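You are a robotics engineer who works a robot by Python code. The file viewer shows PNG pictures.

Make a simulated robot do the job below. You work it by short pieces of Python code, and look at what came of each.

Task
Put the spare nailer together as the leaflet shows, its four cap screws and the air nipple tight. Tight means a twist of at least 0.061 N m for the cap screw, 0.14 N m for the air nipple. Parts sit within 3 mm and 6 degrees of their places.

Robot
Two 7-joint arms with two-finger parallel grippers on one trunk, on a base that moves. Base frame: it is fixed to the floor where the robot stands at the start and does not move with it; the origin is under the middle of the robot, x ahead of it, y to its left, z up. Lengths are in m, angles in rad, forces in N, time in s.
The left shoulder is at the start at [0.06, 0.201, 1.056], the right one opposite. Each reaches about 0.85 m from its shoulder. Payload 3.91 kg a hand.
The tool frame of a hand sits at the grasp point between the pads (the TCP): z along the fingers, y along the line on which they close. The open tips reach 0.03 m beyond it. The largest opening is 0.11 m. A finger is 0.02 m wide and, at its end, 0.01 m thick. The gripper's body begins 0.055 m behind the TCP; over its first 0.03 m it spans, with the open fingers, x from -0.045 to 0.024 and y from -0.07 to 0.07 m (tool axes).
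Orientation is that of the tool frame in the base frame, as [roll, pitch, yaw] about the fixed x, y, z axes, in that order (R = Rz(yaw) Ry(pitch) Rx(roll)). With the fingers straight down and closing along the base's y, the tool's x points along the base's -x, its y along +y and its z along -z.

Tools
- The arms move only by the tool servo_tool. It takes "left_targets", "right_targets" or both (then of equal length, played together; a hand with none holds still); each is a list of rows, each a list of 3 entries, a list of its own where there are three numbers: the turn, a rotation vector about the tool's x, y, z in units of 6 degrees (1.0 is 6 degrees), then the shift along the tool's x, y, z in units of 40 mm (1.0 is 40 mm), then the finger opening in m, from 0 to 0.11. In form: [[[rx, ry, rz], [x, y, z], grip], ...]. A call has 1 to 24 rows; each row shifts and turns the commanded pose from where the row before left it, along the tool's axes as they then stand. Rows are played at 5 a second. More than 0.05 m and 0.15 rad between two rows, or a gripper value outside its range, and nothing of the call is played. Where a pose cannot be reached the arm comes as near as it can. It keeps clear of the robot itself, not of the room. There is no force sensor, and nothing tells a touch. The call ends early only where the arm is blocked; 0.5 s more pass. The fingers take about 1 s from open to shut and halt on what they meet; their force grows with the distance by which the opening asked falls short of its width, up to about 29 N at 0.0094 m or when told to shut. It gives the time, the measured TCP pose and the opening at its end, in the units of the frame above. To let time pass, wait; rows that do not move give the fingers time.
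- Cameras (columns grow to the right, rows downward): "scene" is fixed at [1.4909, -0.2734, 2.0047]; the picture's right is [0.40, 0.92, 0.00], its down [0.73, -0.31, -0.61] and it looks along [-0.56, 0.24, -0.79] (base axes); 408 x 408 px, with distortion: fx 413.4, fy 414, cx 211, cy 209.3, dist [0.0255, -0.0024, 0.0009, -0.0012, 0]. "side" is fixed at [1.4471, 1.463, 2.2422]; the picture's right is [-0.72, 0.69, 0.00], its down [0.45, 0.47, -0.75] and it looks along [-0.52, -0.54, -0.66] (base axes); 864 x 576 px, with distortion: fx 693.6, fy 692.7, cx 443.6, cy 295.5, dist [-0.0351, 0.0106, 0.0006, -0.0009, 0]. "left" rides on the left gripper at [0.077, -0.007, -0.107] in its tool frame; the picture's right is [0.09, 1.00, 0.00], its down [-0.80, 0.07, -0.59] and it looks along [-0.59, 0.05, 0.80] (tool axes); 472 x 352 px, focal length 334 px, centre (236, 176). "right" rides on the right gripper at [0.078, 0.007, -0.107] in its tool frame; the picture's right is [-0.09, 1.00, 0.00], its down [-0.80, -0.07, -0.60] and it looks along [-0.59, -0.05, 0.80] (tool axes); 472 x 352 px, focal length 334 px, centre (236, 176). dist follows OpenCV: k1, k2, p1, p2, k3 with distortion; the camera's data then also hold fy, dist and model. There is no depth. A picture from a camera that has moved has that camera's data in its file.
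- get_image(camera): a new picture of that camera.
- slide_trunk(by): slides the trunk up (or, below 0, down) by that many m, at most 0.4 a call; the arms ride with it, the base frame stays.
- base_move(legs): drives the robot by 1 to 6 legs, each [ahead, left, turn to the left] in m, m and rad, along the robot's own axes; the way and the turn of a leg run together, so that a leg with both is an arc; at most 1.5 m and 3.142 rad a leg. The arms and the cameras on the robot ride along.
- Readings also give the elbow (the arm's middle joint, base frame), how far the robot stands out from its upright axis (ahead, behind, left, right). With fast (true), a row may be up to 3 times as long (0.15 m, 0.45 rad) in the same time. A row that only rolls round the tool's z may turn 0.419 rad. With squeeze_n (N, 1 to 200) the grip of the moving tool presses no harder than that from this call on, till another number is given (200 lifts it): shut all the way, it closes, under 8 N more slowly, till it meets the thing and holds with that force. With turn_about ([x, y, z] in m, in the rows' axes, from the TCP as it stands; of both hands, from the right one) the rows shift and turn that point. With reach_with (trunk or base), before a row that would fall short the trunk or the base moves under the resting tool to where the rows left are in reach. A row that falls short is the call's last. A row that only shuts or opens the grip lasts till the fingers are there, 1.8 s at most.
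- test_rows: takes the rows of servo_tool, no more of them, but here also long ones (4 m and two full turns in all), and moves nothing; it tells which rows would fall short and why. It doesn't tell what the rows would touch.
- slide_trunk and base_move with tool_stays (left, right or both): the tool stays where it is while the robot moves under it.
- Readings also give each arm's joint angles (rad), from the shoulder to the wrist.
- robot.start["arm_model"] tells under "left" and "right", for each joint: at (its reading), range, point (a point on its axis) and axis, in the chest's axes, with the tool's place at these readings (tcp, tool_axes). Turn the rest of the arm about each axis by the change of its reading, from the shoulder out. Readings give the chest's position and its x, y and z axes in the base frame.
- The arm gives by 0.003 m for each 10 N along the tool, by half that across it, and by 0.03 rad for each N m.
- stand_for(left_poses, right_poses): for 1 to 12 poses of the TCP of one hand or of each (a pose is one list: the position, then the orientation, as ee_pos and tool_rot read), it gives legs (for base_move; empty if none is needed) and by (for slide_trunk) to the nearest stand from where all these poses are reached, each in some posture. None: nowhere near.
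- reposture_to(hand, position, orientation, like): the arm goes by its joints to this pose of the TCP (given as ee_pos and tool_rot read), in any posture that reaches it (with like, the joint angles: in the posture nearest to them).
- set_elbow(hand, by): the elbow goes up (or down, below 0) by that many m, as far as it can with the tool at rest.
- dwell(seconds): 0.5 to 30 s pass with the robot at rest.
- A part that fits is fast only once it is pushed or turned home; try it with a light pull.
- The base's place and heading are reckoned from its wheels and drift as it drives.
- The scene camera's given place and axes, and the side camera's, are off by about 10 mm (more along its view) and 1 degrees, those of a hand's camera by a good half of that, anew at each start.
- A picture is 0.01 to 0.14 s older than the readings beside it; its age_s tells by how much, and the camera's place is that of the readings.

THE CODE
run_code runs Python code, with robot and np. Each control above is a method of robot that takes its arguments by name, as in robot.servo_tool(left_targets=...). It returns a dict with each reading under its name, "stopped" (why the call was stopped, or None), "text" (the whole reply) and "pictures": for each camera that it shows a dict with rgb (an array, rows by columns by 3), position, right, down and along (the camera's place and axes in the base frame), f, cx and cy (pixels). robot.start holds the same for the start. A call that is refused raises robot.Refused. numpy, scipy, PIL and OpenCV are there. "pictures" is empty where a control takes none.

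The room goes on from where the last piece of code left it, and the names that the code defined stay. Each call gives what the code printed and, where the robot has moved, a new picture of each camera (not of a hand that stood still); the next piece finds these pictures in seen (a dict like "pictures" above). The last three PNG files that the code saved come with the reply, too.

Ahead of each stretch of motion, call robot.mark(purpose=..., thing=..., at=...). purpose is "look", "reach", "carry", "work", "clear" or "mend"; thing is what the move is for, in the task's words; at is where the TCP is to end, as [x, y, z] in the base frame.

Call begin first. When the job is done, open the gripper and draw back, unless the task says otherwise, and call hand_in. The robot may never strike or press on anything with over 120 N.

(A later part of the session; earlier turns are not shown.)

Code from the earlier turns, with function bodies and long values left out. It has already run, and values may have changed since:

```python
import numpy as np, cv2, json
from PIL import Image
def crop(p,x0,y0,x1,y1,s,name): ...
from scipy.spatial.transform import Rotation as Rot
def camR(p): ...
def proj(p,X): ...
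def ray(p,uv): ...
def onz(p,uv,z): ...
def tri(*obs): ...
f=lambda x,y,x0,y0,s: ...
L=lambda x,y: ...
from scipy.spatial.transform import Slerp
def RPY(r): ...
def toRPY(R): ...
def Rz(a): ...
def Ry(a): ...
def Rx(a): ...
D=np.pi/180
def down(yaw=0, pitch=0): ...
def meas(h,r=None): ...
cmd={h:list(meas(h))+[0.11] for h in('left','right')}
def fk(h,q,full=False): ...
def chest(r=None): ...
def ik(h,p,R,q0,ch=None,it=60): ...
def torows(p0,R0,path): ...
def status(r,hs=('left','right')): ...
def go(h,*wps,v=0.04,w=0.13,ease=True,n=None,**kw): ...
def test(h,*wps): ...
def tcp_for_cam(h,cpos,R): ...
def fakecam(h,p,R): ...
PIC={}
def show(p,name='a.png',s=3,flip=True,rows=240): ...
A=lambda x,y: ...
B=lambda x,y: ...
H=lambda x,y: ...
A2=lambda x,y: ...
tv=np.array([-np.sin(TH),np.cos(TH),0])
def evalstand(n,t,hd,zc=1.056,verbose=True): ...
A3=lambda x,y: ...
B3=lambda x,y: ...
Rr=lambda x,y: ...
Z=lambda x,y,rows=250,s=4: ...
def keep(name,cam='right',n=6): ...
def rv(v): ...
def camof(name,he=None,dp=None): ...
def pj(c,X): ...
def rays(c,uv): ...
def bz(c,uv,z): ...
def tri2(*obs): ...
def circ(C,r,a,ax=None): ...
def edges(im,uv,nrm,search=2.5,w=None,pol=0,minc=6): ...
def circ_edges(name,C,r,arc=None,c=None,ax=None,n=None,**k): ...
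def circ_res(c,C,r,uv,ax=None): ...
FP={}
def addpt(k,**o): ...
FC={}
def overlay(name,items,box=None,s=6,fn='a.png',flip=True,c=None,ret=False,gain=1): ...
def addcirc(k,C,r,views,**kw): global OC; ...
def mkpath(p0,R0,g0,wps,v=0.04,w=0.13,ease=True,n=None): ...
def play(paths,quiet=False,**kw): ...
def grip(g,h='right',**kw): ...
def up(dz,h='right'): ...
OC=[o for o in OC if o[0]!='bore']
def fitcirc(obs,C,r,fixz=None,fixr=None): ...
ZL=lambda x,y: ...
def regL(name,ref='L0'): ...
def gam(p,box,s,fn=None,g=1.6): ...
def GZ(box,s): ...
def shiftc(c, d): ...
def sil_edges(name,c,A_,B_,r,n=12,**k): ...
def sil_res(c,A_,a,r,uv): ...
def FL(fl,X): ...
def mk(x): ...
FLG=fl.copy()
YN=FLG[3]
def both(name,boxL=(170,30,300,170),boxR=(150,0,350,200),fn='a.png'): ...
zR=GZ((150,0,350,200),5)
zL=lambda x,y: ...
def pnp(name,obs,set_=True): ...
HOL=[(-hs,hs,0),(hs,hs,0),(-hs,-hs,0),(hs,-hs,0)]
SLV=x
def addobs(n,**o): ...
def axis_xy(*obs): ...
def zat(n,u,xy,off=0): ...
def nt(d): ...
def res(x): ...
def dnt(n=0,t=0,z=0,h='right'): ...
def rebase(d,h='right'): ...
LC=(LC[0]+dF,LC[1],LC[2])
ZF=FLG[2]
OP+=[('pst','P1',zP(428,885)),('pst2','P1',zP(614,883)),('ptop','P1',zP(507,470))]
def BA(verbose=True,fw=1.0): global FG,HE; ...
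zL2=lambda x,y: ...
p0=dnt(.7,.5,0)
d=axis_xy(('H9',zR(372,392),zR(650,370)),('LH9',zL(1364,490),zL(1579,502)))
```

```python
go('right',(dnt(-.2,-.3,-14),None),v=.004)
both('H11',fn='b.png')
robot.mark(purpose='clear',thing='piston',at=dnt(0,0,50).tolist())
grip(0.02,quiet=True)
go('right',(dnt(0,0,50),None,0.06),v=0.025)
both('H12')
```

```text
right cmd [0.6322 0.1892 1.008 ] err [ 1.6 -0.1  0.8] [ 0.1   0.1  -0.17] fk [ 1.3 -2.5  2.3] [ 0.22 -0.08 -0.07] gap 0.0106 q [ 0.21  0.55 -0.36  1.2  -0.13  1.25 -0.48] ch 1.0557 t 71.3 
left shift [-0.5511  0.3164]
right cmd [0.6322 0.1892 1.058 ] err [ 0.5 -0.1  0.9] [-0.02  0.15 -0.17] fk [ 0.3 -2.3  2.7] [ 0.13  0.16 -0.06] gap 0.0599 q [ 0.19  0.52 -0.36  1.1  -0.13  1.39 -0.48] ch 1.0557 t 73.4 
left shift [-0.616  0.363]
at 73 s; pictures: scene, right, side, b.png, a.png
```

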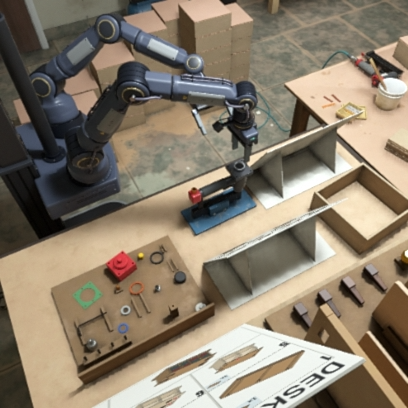

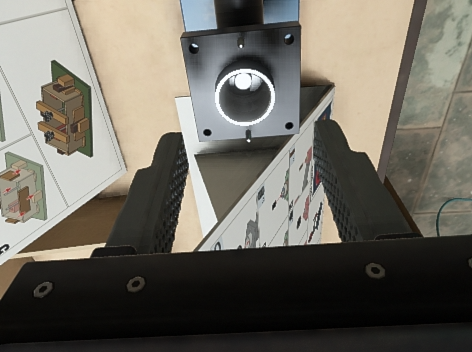

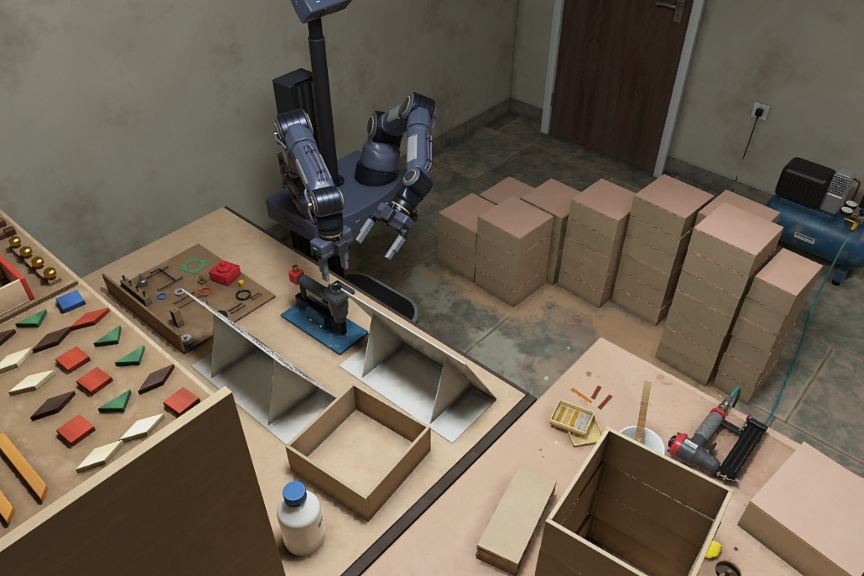

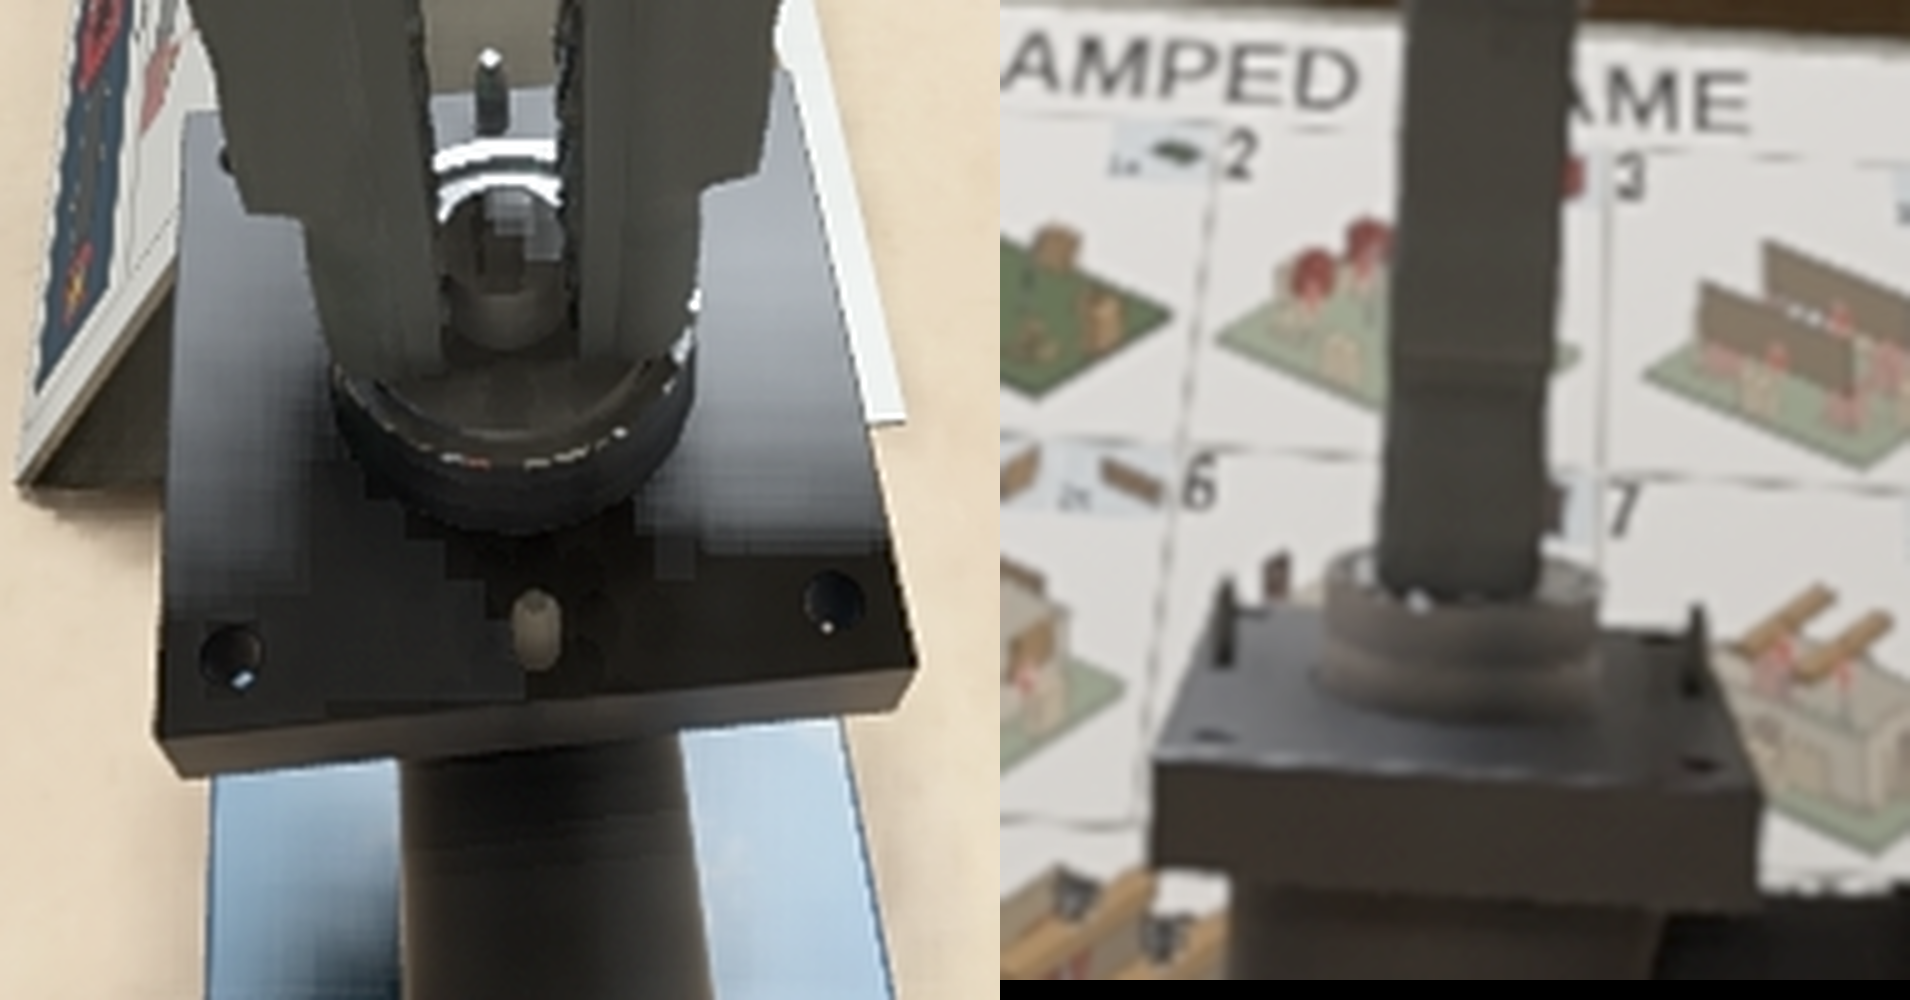

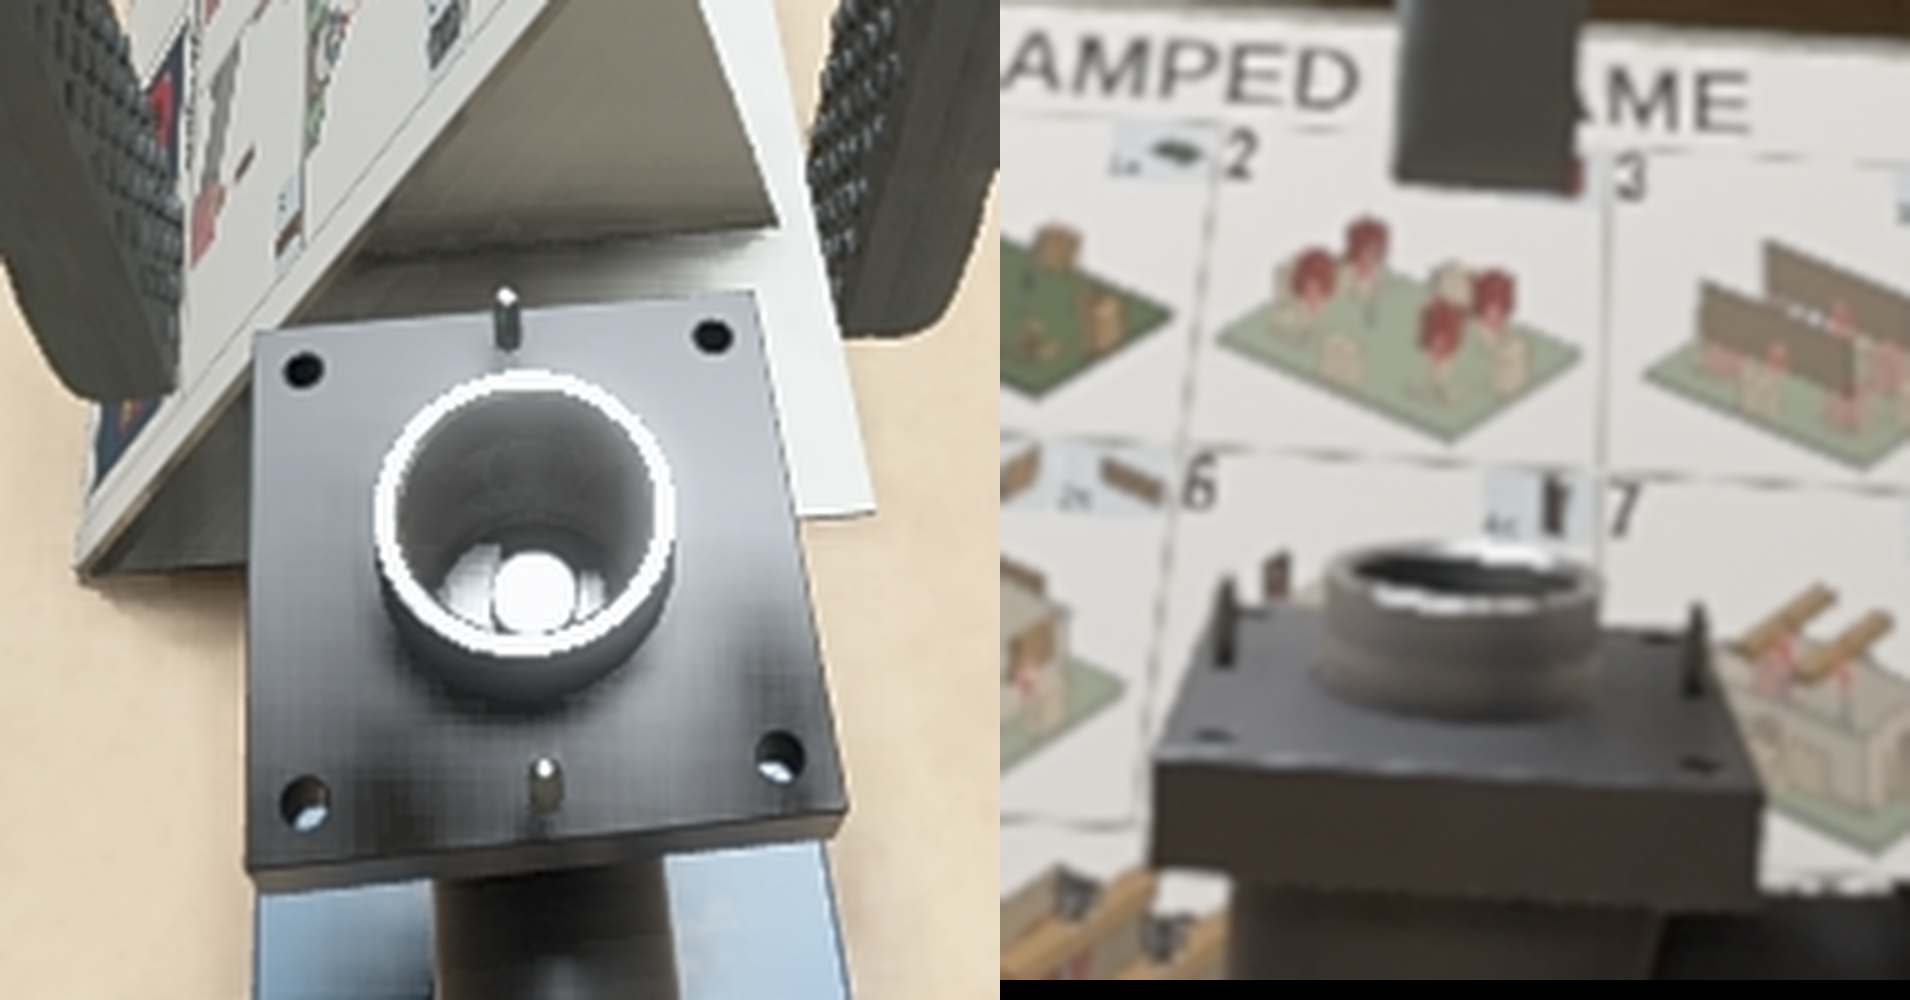

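```python
pnp('H12',[(FL(FLG,X),zR(*u)) for X,u in zip(HOL,((304,370),(712,336),(305,801),(780,756)))])
print('stub top',zat('H12',zR(535,593),SLV))
ZT=0.7887
def ortho(name,z,x0,x1,y0,y1,ppm=3000,gain=1.2):
    X,Y=np.meshgrid(np.arange(x1,x0,-1/ppm),np.arange(y1,y0,-1/ppm),indexing='ij')
    uv=pj(camof(name),np.c_[X.ravel(),Y.ravel(),np.full(X.size,z)]).reshape(*X.shape,2).astype(np.float32)
    im=cv2.remap(PIC[name]['rgb'],uv[...,0],uv[...,1],cv2.INTER_CUBIC);im=(255*(im/255.)**(1/gain)).astype(np.uint8)
    T=lambda p:np.c_[(y1-np.atleast_2d(p)[:,1])*ppm,(x1-np.atleast_2d(p)[:,0])*ppm]
    return im,T
im,T=ortho('T1',ZT+.002,.68,.99,-.5,-.08,3500)
for x in np.arange(.7,.99,.05):
    for y in np.arange(-.5,-.08,.05):
        u=tuple(int(a) for a in T([x,y])[0]);cv2.drawMarker(im,u,(255,255,255),0,8);cv2.putText(im,'%.2f,%.2f'%(x,y),u,0,.4,(255,255,255))
Image.fromarray(im).save('a.png')
c=camof('T1');C=bz(c,np.array(Z(587,828)),ZT+.003)
for r_,pol in((.0235,1),(.018,-1)):
    print(fitcirc([(c,circ_edges('T1',C,r_,search=2,w=(1,0,-1),pol=pol))],C,r_,fixz=ZT+.003))
```

```text
H12 hand offset mm [0.11 0.32 1.33] deg [-0.01 -0.    0.1 ] res [ 0.2  0.   0.  -0.1 -0.  -0.1 -0.1  0.2]
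stub top 0.9457493783556704
(array([ 0.754 , -0.1714,  0.7917,  0.024 ]), np.float64(0.14384198019477604))
(array([ 0.7536, -0.1716,  0.7917,  0.0181]), np.float64(0.20075809792044097))
at 73 s; pictures: a.png
```

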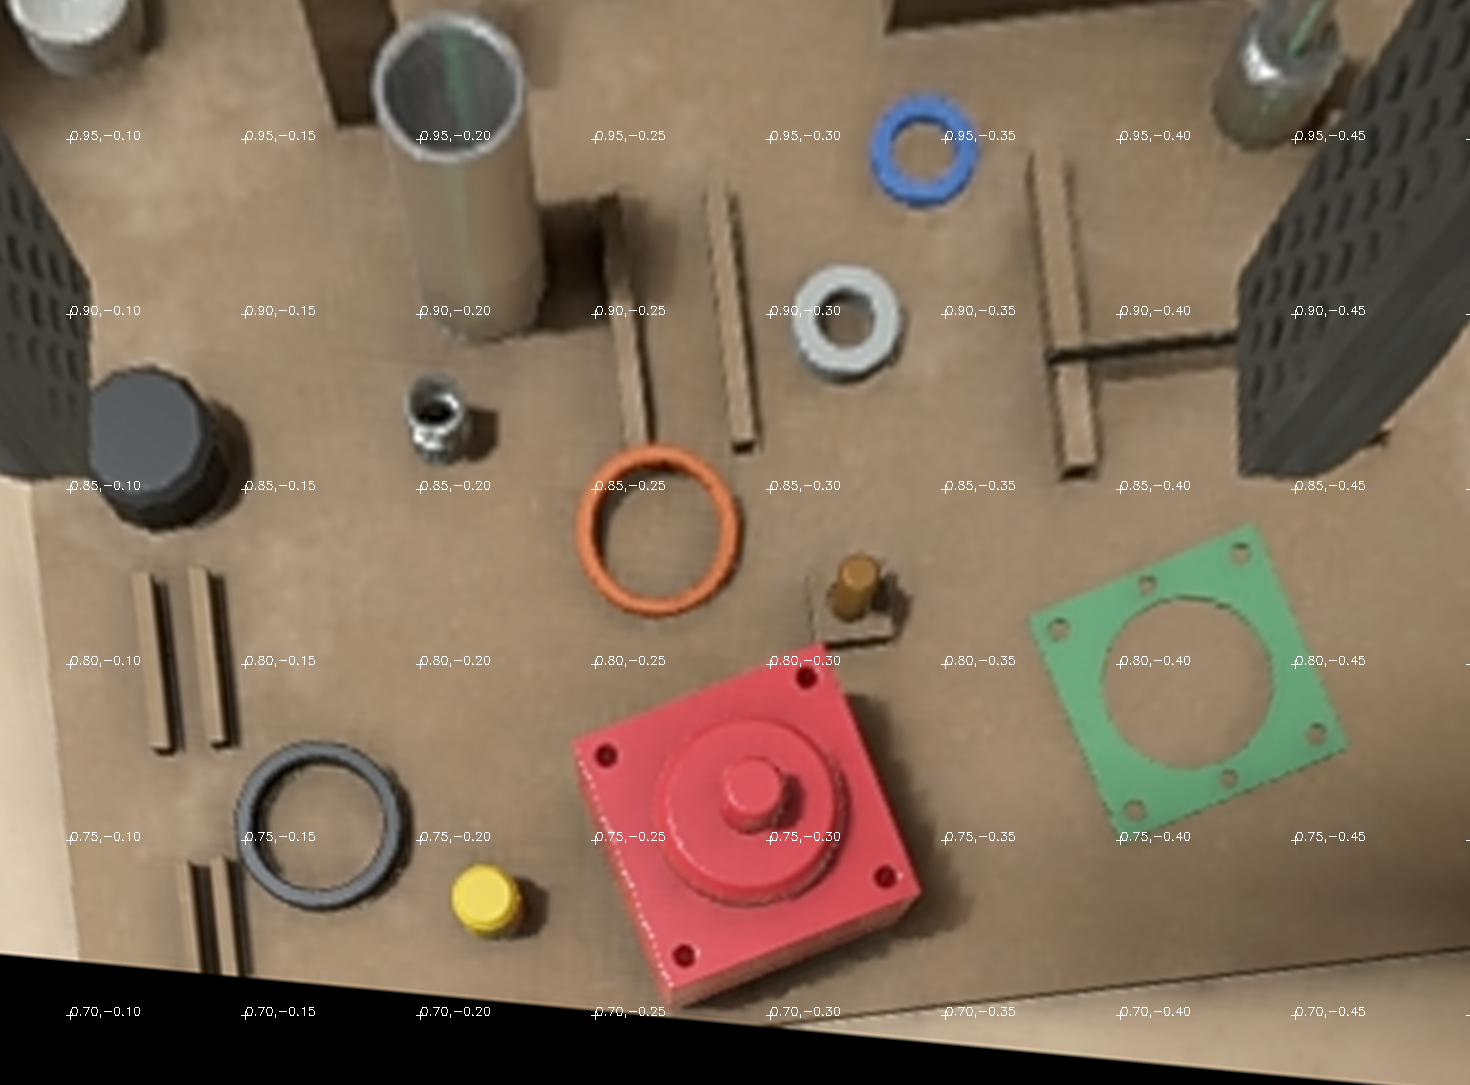

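```python
pk=np.array([0.754,-0.1715])
robot.mark(purpose='reach',thing='black O-ring',at=[*pk,0.82])
go('right',([0.70,0.04,1.045],down(YN),0.058),([0.752,-0.13,0.96],None),([*pk,0.875],None),([*pk,0.84],None),v=[.04,.045,.035,.015])
p=keep('K1');show(p,'a.png',4,rows=250)
```

```text
right cmd [ 0.754  -0.1715  0.84  ] err [ 0.6 -0.1  0.1] [-0.09  0.25 -0.12] fk [ 0.1 -1.7  0.6] [-0.09  0.11 -0.14] gap 0.0583 q [ 0.92  0.36 -0.55  2.    0.27  0.5  -1.62] ch 1.0555 t 76.8
at 77 s; pictures: scene, right, side, a.png
```

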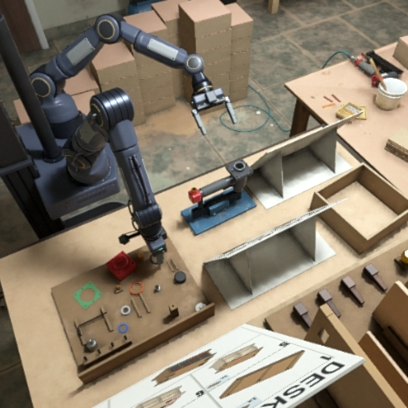

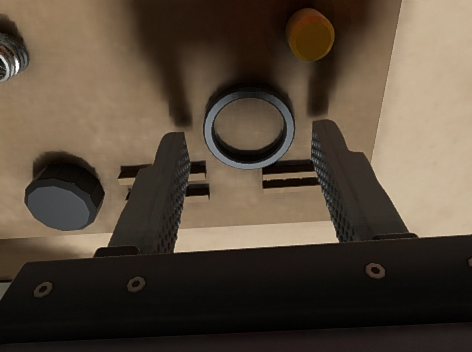

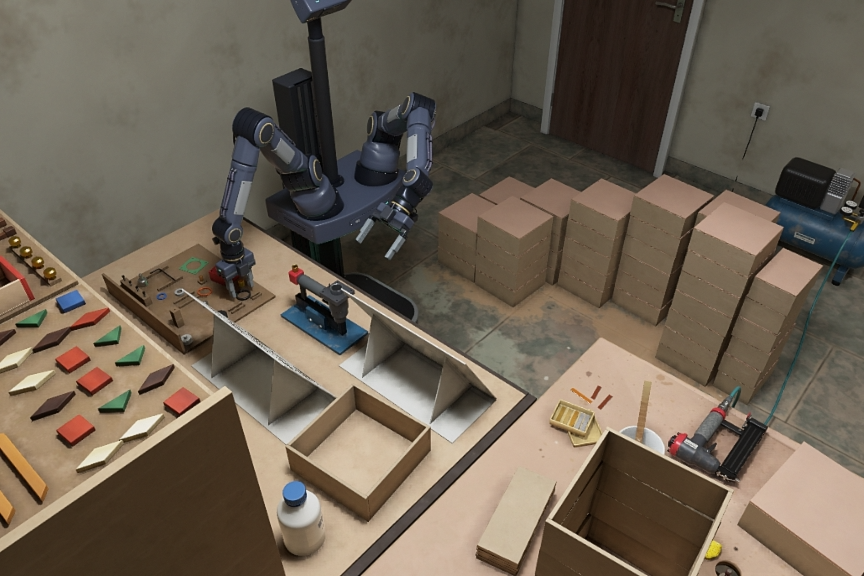

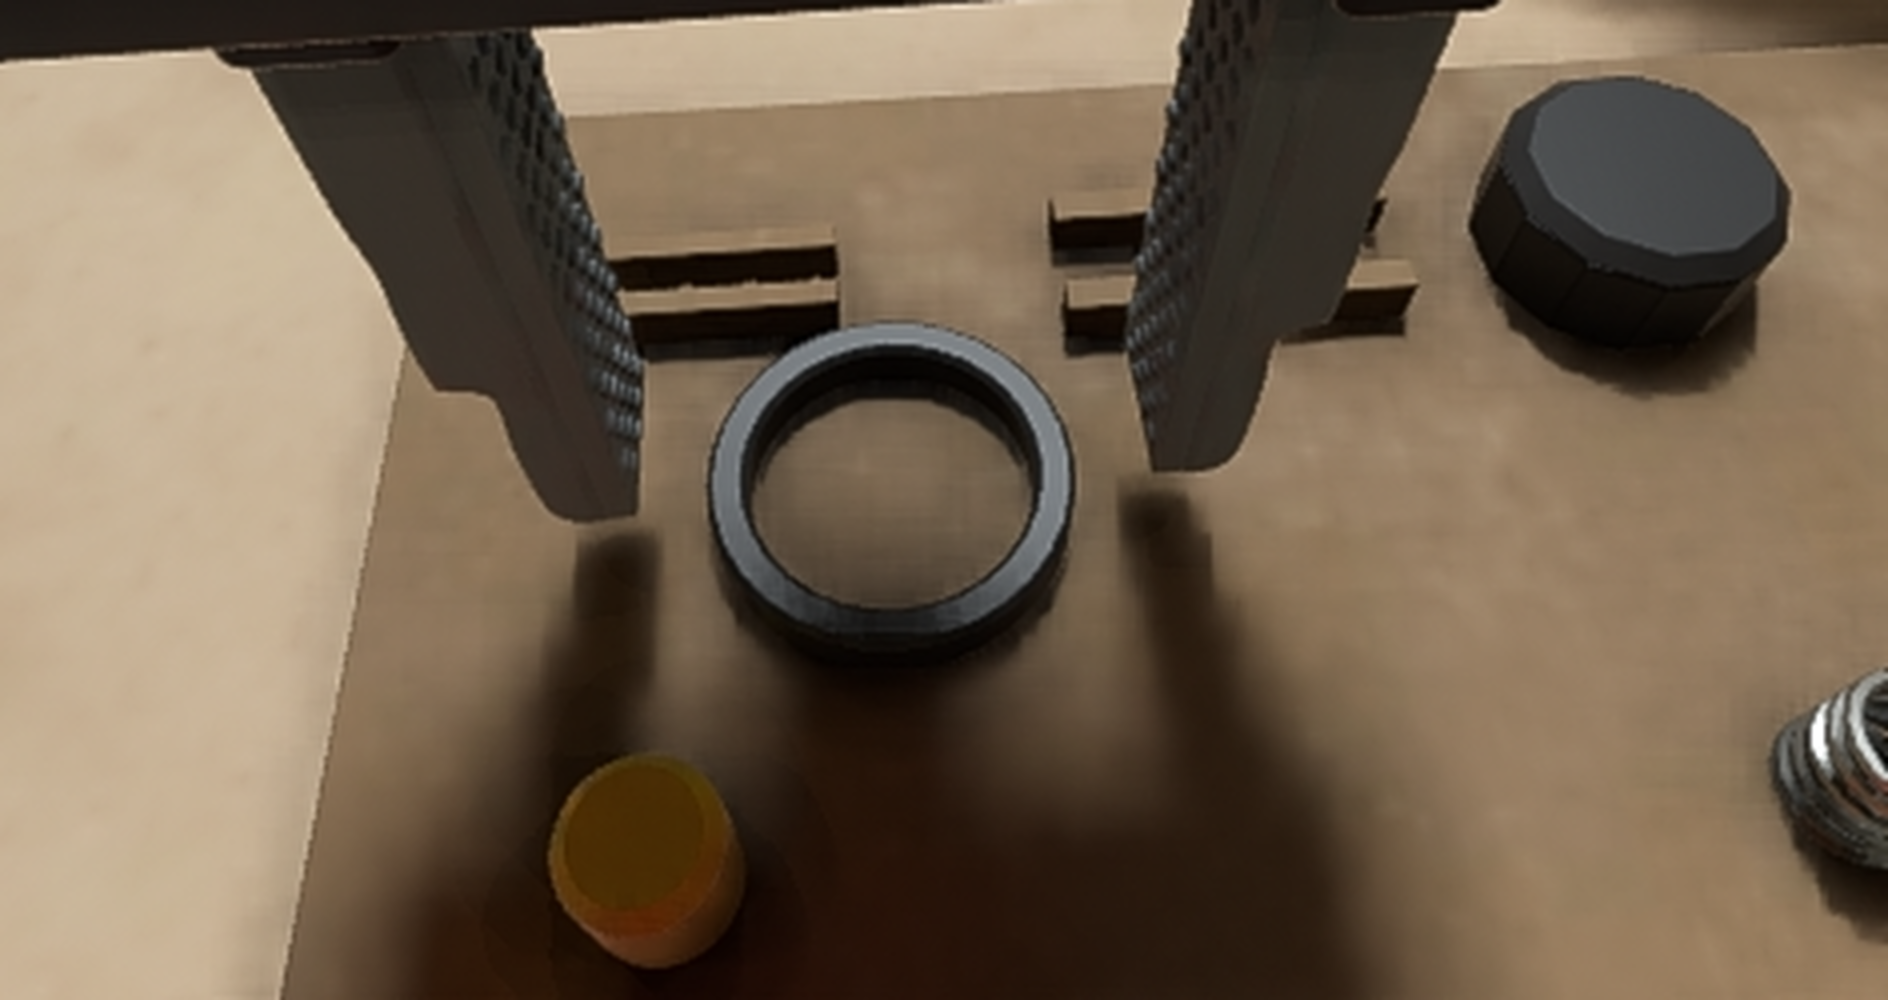

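```python
addpt('blkc',T1=(587,829),K1=(892,477));print(FP['blkc'])
C=FP.pop('blkc');OP=[o for o in OP if o[0] in FP]
addcirc('black_o',C,.0232,['T1','K1'],search=1.5,w=(-1,0,1),pol=-1,arc=(-100,100),minc=3)
addcirc('black_i',C,.0185,['T1','K1'],search=1.5,w=(-1,0,1),pol=1,arc=(100,260),minc=3)
addpt('dust',T1=(753,886),K1=(636,834))
addpt('defl',T1=(463,494),T2=(370,580),T3=(326,888),K1=(1655,167))
addpt('r1',T1=(487,753),T2=(380,955),K1=(1067,310))
BA();print({k:FC[k] for k in('black_o','black_i')},{k:FP[k] for k in('dust','defl','r1','pst','blk1')})
C=FC['black_o'];overlay('K1',[('c',FC[k],FC[k][3]) for k in('black_o','black_i')]+[('c',[C[0],C[1],ZT],C[3])],box=(190,75,310,180),s=9,gain=1.5)
```

```text
[ 0.753  -0.1712  0.7945]
HE t [ 0.0812  0.0039 -0.1091] +- [0.0007 0.0005 0.0009] rot deg [-0.7634  0.9194 -0.0686] +- [0.1863 0.1738 0.0871] FG [0.0095 0.0011 0.03  ] rms pt 0.3350287355178997
B1 [ 0.19 -0.33 -0.53] [-0.07 -0.    0.07] [0.6 0.5 0.8]
K1 [ 0.01 -0.62 -0.39] [ 0.01 -0.    0.04] [0.7 0.6 1. ]
P1 [-0.01  0.55 -0.51] [-0.08 -0.05 -0.06] [0.6 0.5 0.8]
T1 [0.14 1.6  0.17] [0.08 0.11 0.08] [0.8 0.8 1.1]
T2 [0.35 0.15 0.67] [ 0.04 -0.12  0.05] [0.5 0.6 0.7]
T3 [-0.08 -0.18 -0.24] [-0.21 -0.03 -0.05] [0.5 0.4 0.6]
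T4 [ 0.07 -0.48  0.52] [ 0.24  0.1  -0.1 ] [0.5 0.4 0.7]
T5 [-0.7  -0.36  0.31] [-0.02 -0.   -0.01] [0.8 0.6 0.9]
{'black_o': array([ 0.7533, -0.1715,  0.7956,  0.0234]), 'black_i': array([ 0.7533, -0.1716,  0.7958,  0.0186])} {'dust': array([ 0.7301, -0.2194,  0.8065]), 'defl': array([ 0.8575, -0.1274,  0.8093]), 'r1': array([ 0.7779, -0.1388,  0.787 ]), 'pst': array([ 0.9553, -0.1754,  0.7889]), 'blk1': array([ 0.9819, -0.3335,  0.7895])}
at 77 s; pictures: a.png
```

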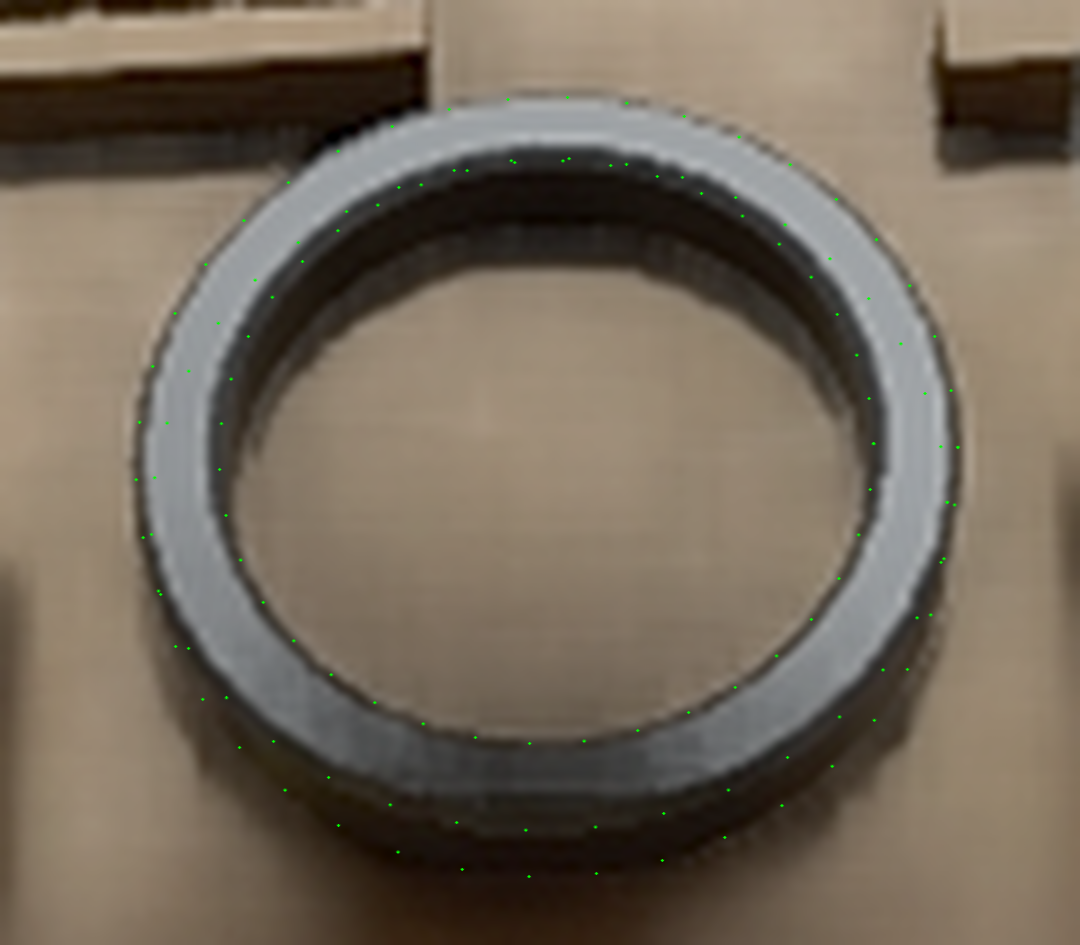

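```python
SLV[:2]+=-0.0005*tv[:2]
pg=np.array([0.7533,-0.1709,0.8215])
go('right',(pg,None),v=.008,quiet=True)
grip(0.0,squeeze_n=12)
keep('K2')
BX=SLV[:2]+[-0.0006,0.0]
robot.mark(purpose='carry',thing='black O-ring',at=[*BX,0.995])
def tonailer(z,via=None,R=None,xy=None,lift=.04):
    R=down(YN) if R is None else R;p=cmd['right'][0];xy=BX if xy is None else xy
    R0=cmd['right'][1];sl=Slerp([0,1],Rot.from_matrix([R0,R]));zt=max(z+.03,1.05)
    w=[(p+[0,0,lift],None)]+(via or [])+[([0.685,0.04,zt+.008],sl(.75).as_matrix()),([*xy,z+.026],R),([*xy,z],R)]
    return go('right',*w,v=[.025]+[.045]*(len(w)-3)+[.04,.011])
tonailer(1.012,via=[([0.74,-0.12,0.98],None)])
both('H13')
```

```text
right cmd [ 0.7533 -0.1709  0.8215] err [-1.2 -0.7  0.5] [ 0.12 -0.02 -0.06] fk [-0.1 -0.7  1.8] [ 0.28 -0.08 -0.13] gap 0.047 q [ 0.96  0.41 -0.5   2.    0.32  0.44 -1.66] ch 1.0556 t 79.2 
right cmd [0.6329 0.1882 1.012 ] err [ 0.8 -0.9 -0.5] [ 0.08  0.28 -0.12] fk [ 0.4 -1.9  1.9] [ 0.28  0.21 -0.22] gap 0.047 q [ 0.22  0.55 -0.34  1.19 -0.13  1.26 -0.47] ch 1.0555 t 83.1 
left shift [-0.6957  0.3864]
at 83 s; pictures: scene, right, side, a.png
```

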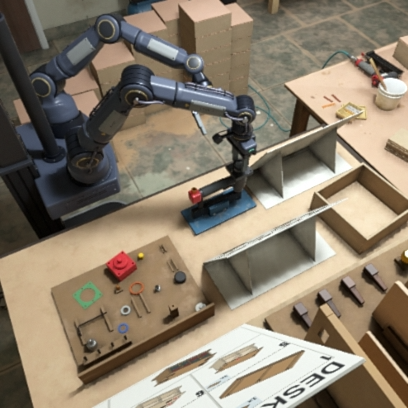

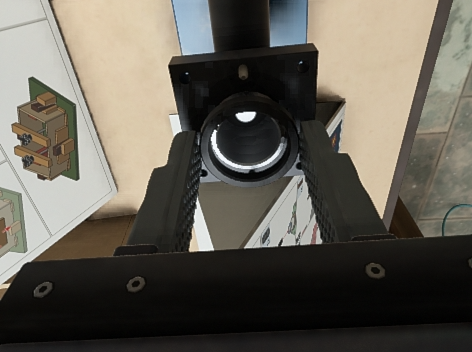

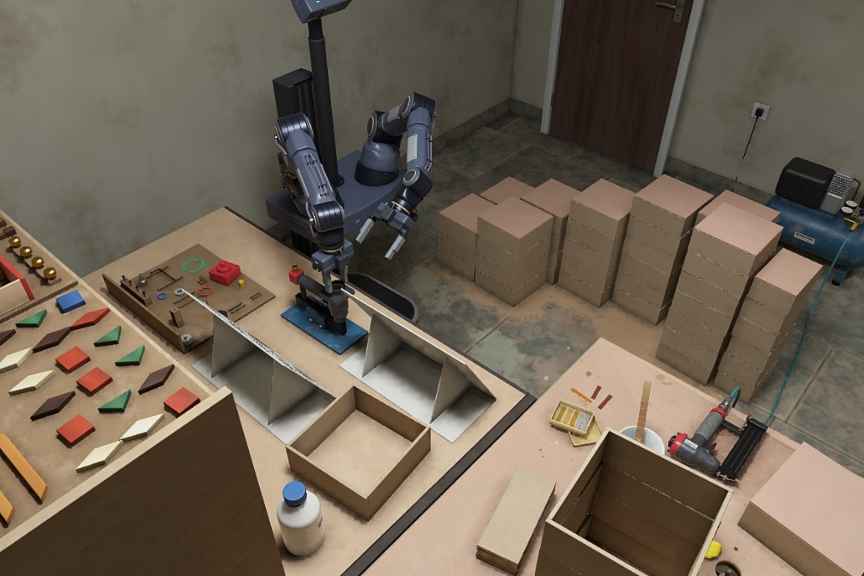

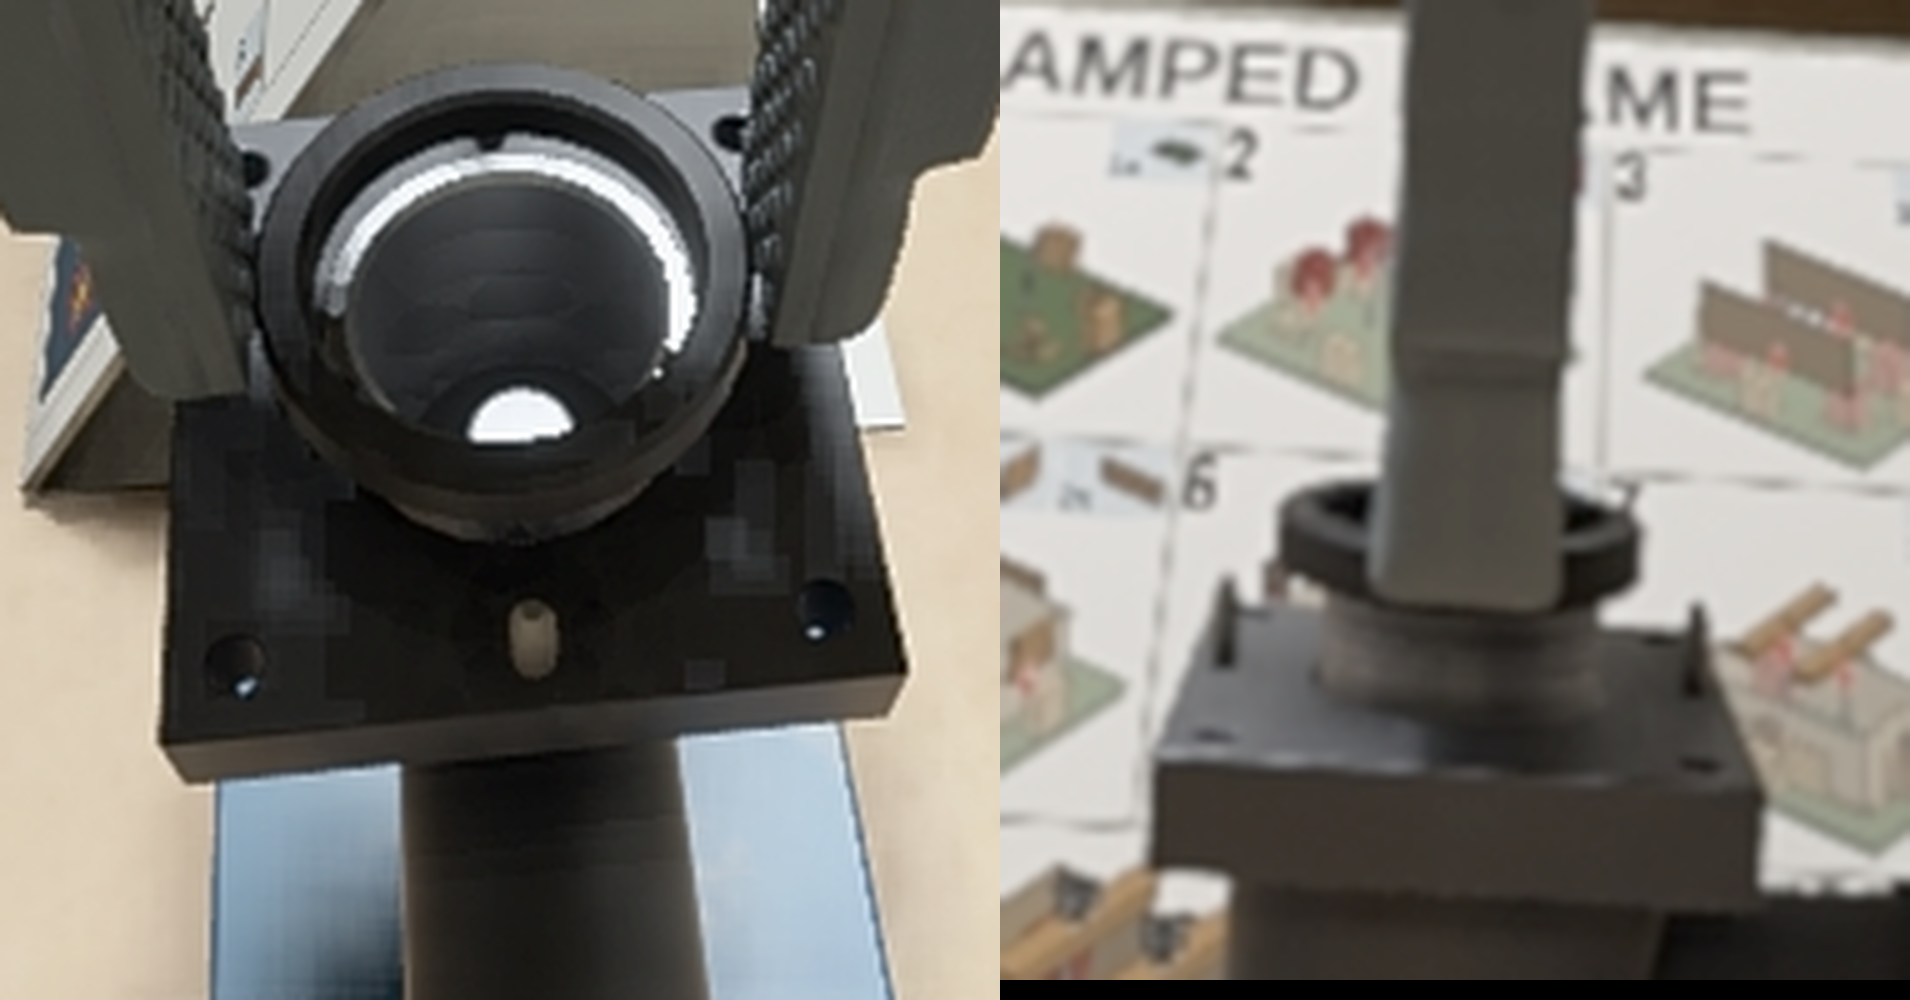

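```python
zb=zat('LH13',zL(1460,616),SLV,-.0232);print('ring bottom',zb,'tip',zat('LH13',zL(1465,603),SLV,-.029))
p0=dnt(.25,-.45,0);dz=zb-ZF+.0005
go('right',(p0+[0,0,-.001],None),(p0+[0,0,-dz],None),v=[.001,.004])
both('H14')
```

```text
ring bottom 0.9764798268432987 tip 0.9795244922755076
right cmd [0.6332 0.1878 0.9973] err [-0.1  0.7  1.3] [ 0.08  0.28 -0.12] fk [-0.  -1.5  2.3] [ 0.14  0.17 -0.09] gap 0.047 q [ 0.23  0.56 -0.34  1.21 -0.13  1.22 -0.47] ch 1.0555 t 84.6 
left shift [-0.4407  0.16  ]
at 85 s; pictures: scene, right, side, a.png
```

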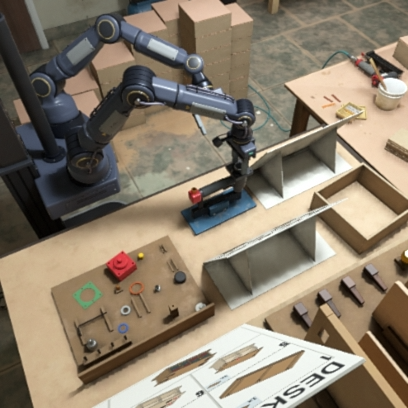

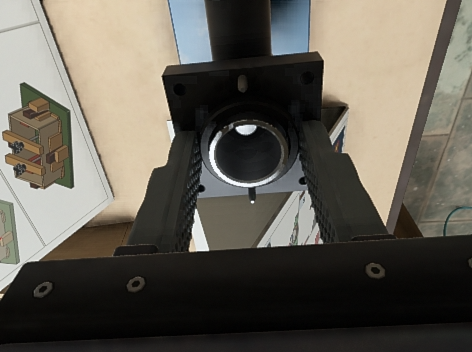

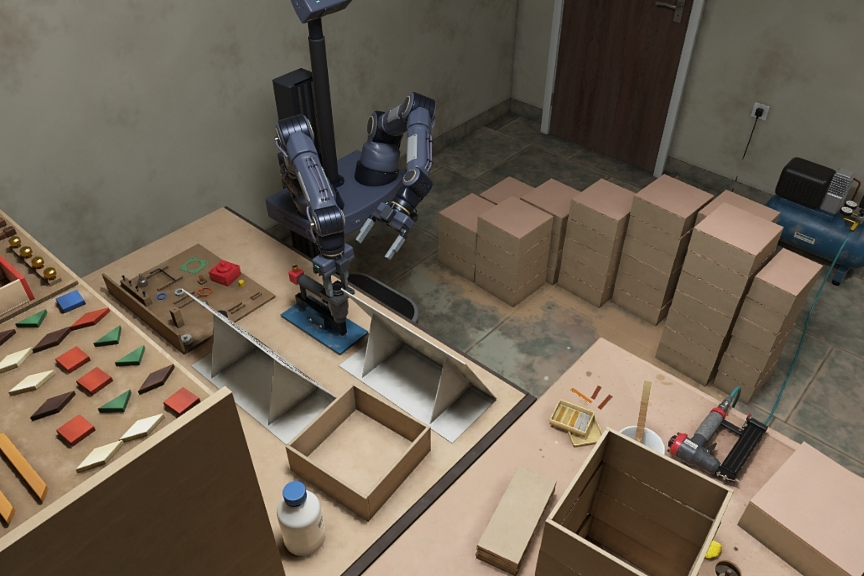

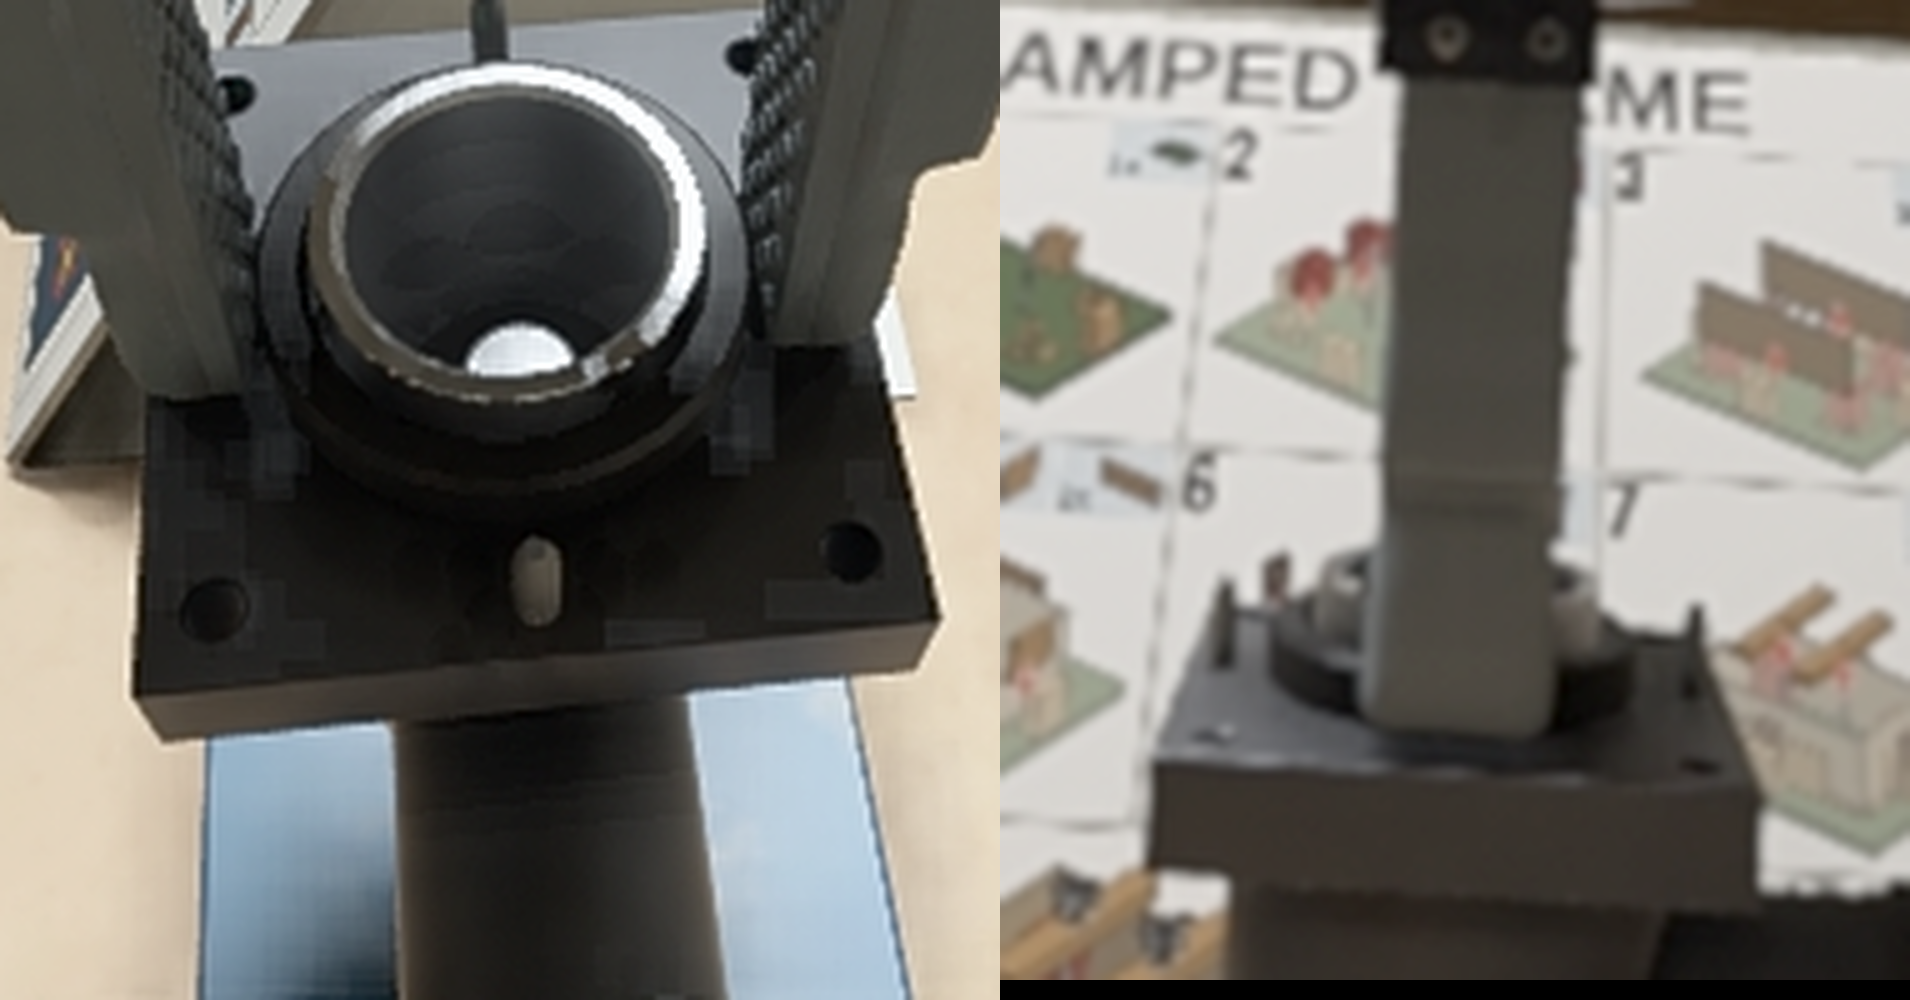

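```python
robot.mark(purpose='clear',thing='black O-ring',at=dnt(0,0,45).tolist())
grip(0.055,quiet=True)
c=camof('T2');C=bz(c,np.array(Z(958,663)),ZT+.003)
addcirc('or_o',C,.0225,['T1','T2'],search=2,w=(1,-1,0),pol=-1,arc=(-100,100))
po,e=fitcirc([(camof(n),u) for k,n,u in OC if k=='or_o'],C,.0225,fixz=ZT+.003);print(po,e);FC['or_o']=po
def totray(p,R,g,z1=.045,mid=None):
    p0=cmd['right'][0];sl=Slerp([0,1],Rot.from_matrix([cmd['right'][1],R]));p=np.array(p);zt=max(p0[2]+z1,1.045)
    m=mid if mid is not None else [0.685+.62*(p[0]-.685),0.04+.72*(p[1]-.04),0.985]
    return go('right',(p0+[0,0,z1*.7],None),([0.68,0.05,zt+.005],sl(.3).as_matrix(),g),(m,sl(.8).as_matrix()),(p+[0,0,.04],R),(p,R),v=[.025,.045,.045,.04,.016])
robot.mark(purpose='reach',thing='orange ring',at=[*po[:2],0.819])
totray([*po[:2],0.84],down(7*D),0.055)
p=keep('O1');show(p,'a.png',4,rows=250)
b=keep('LO1','left',8);b['lc']=shiftc(LC,regL('LO1')[0]);gam(b,(180,35,290,110),9,'b.png')
```

```text
[ 0.8388 -0.2675  0.7917  0.0228] 0.13904972745836586
right cmd [ 0.8388 -0.2675  0.84  ] err [ 0.3 -0.1  0.3] [-0.13 -0.13 -0.09] fk [-1.9 -0.   0.8] [-0.05 -0.08 -0.07] gap 0.0549 q [ 1.11  0.52 -0.76  1.75  0.63  0.73 -0.58] ch 1.0569 t 90.1
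at 90 s; pictures: scene, right, side, a.png, b.png
```

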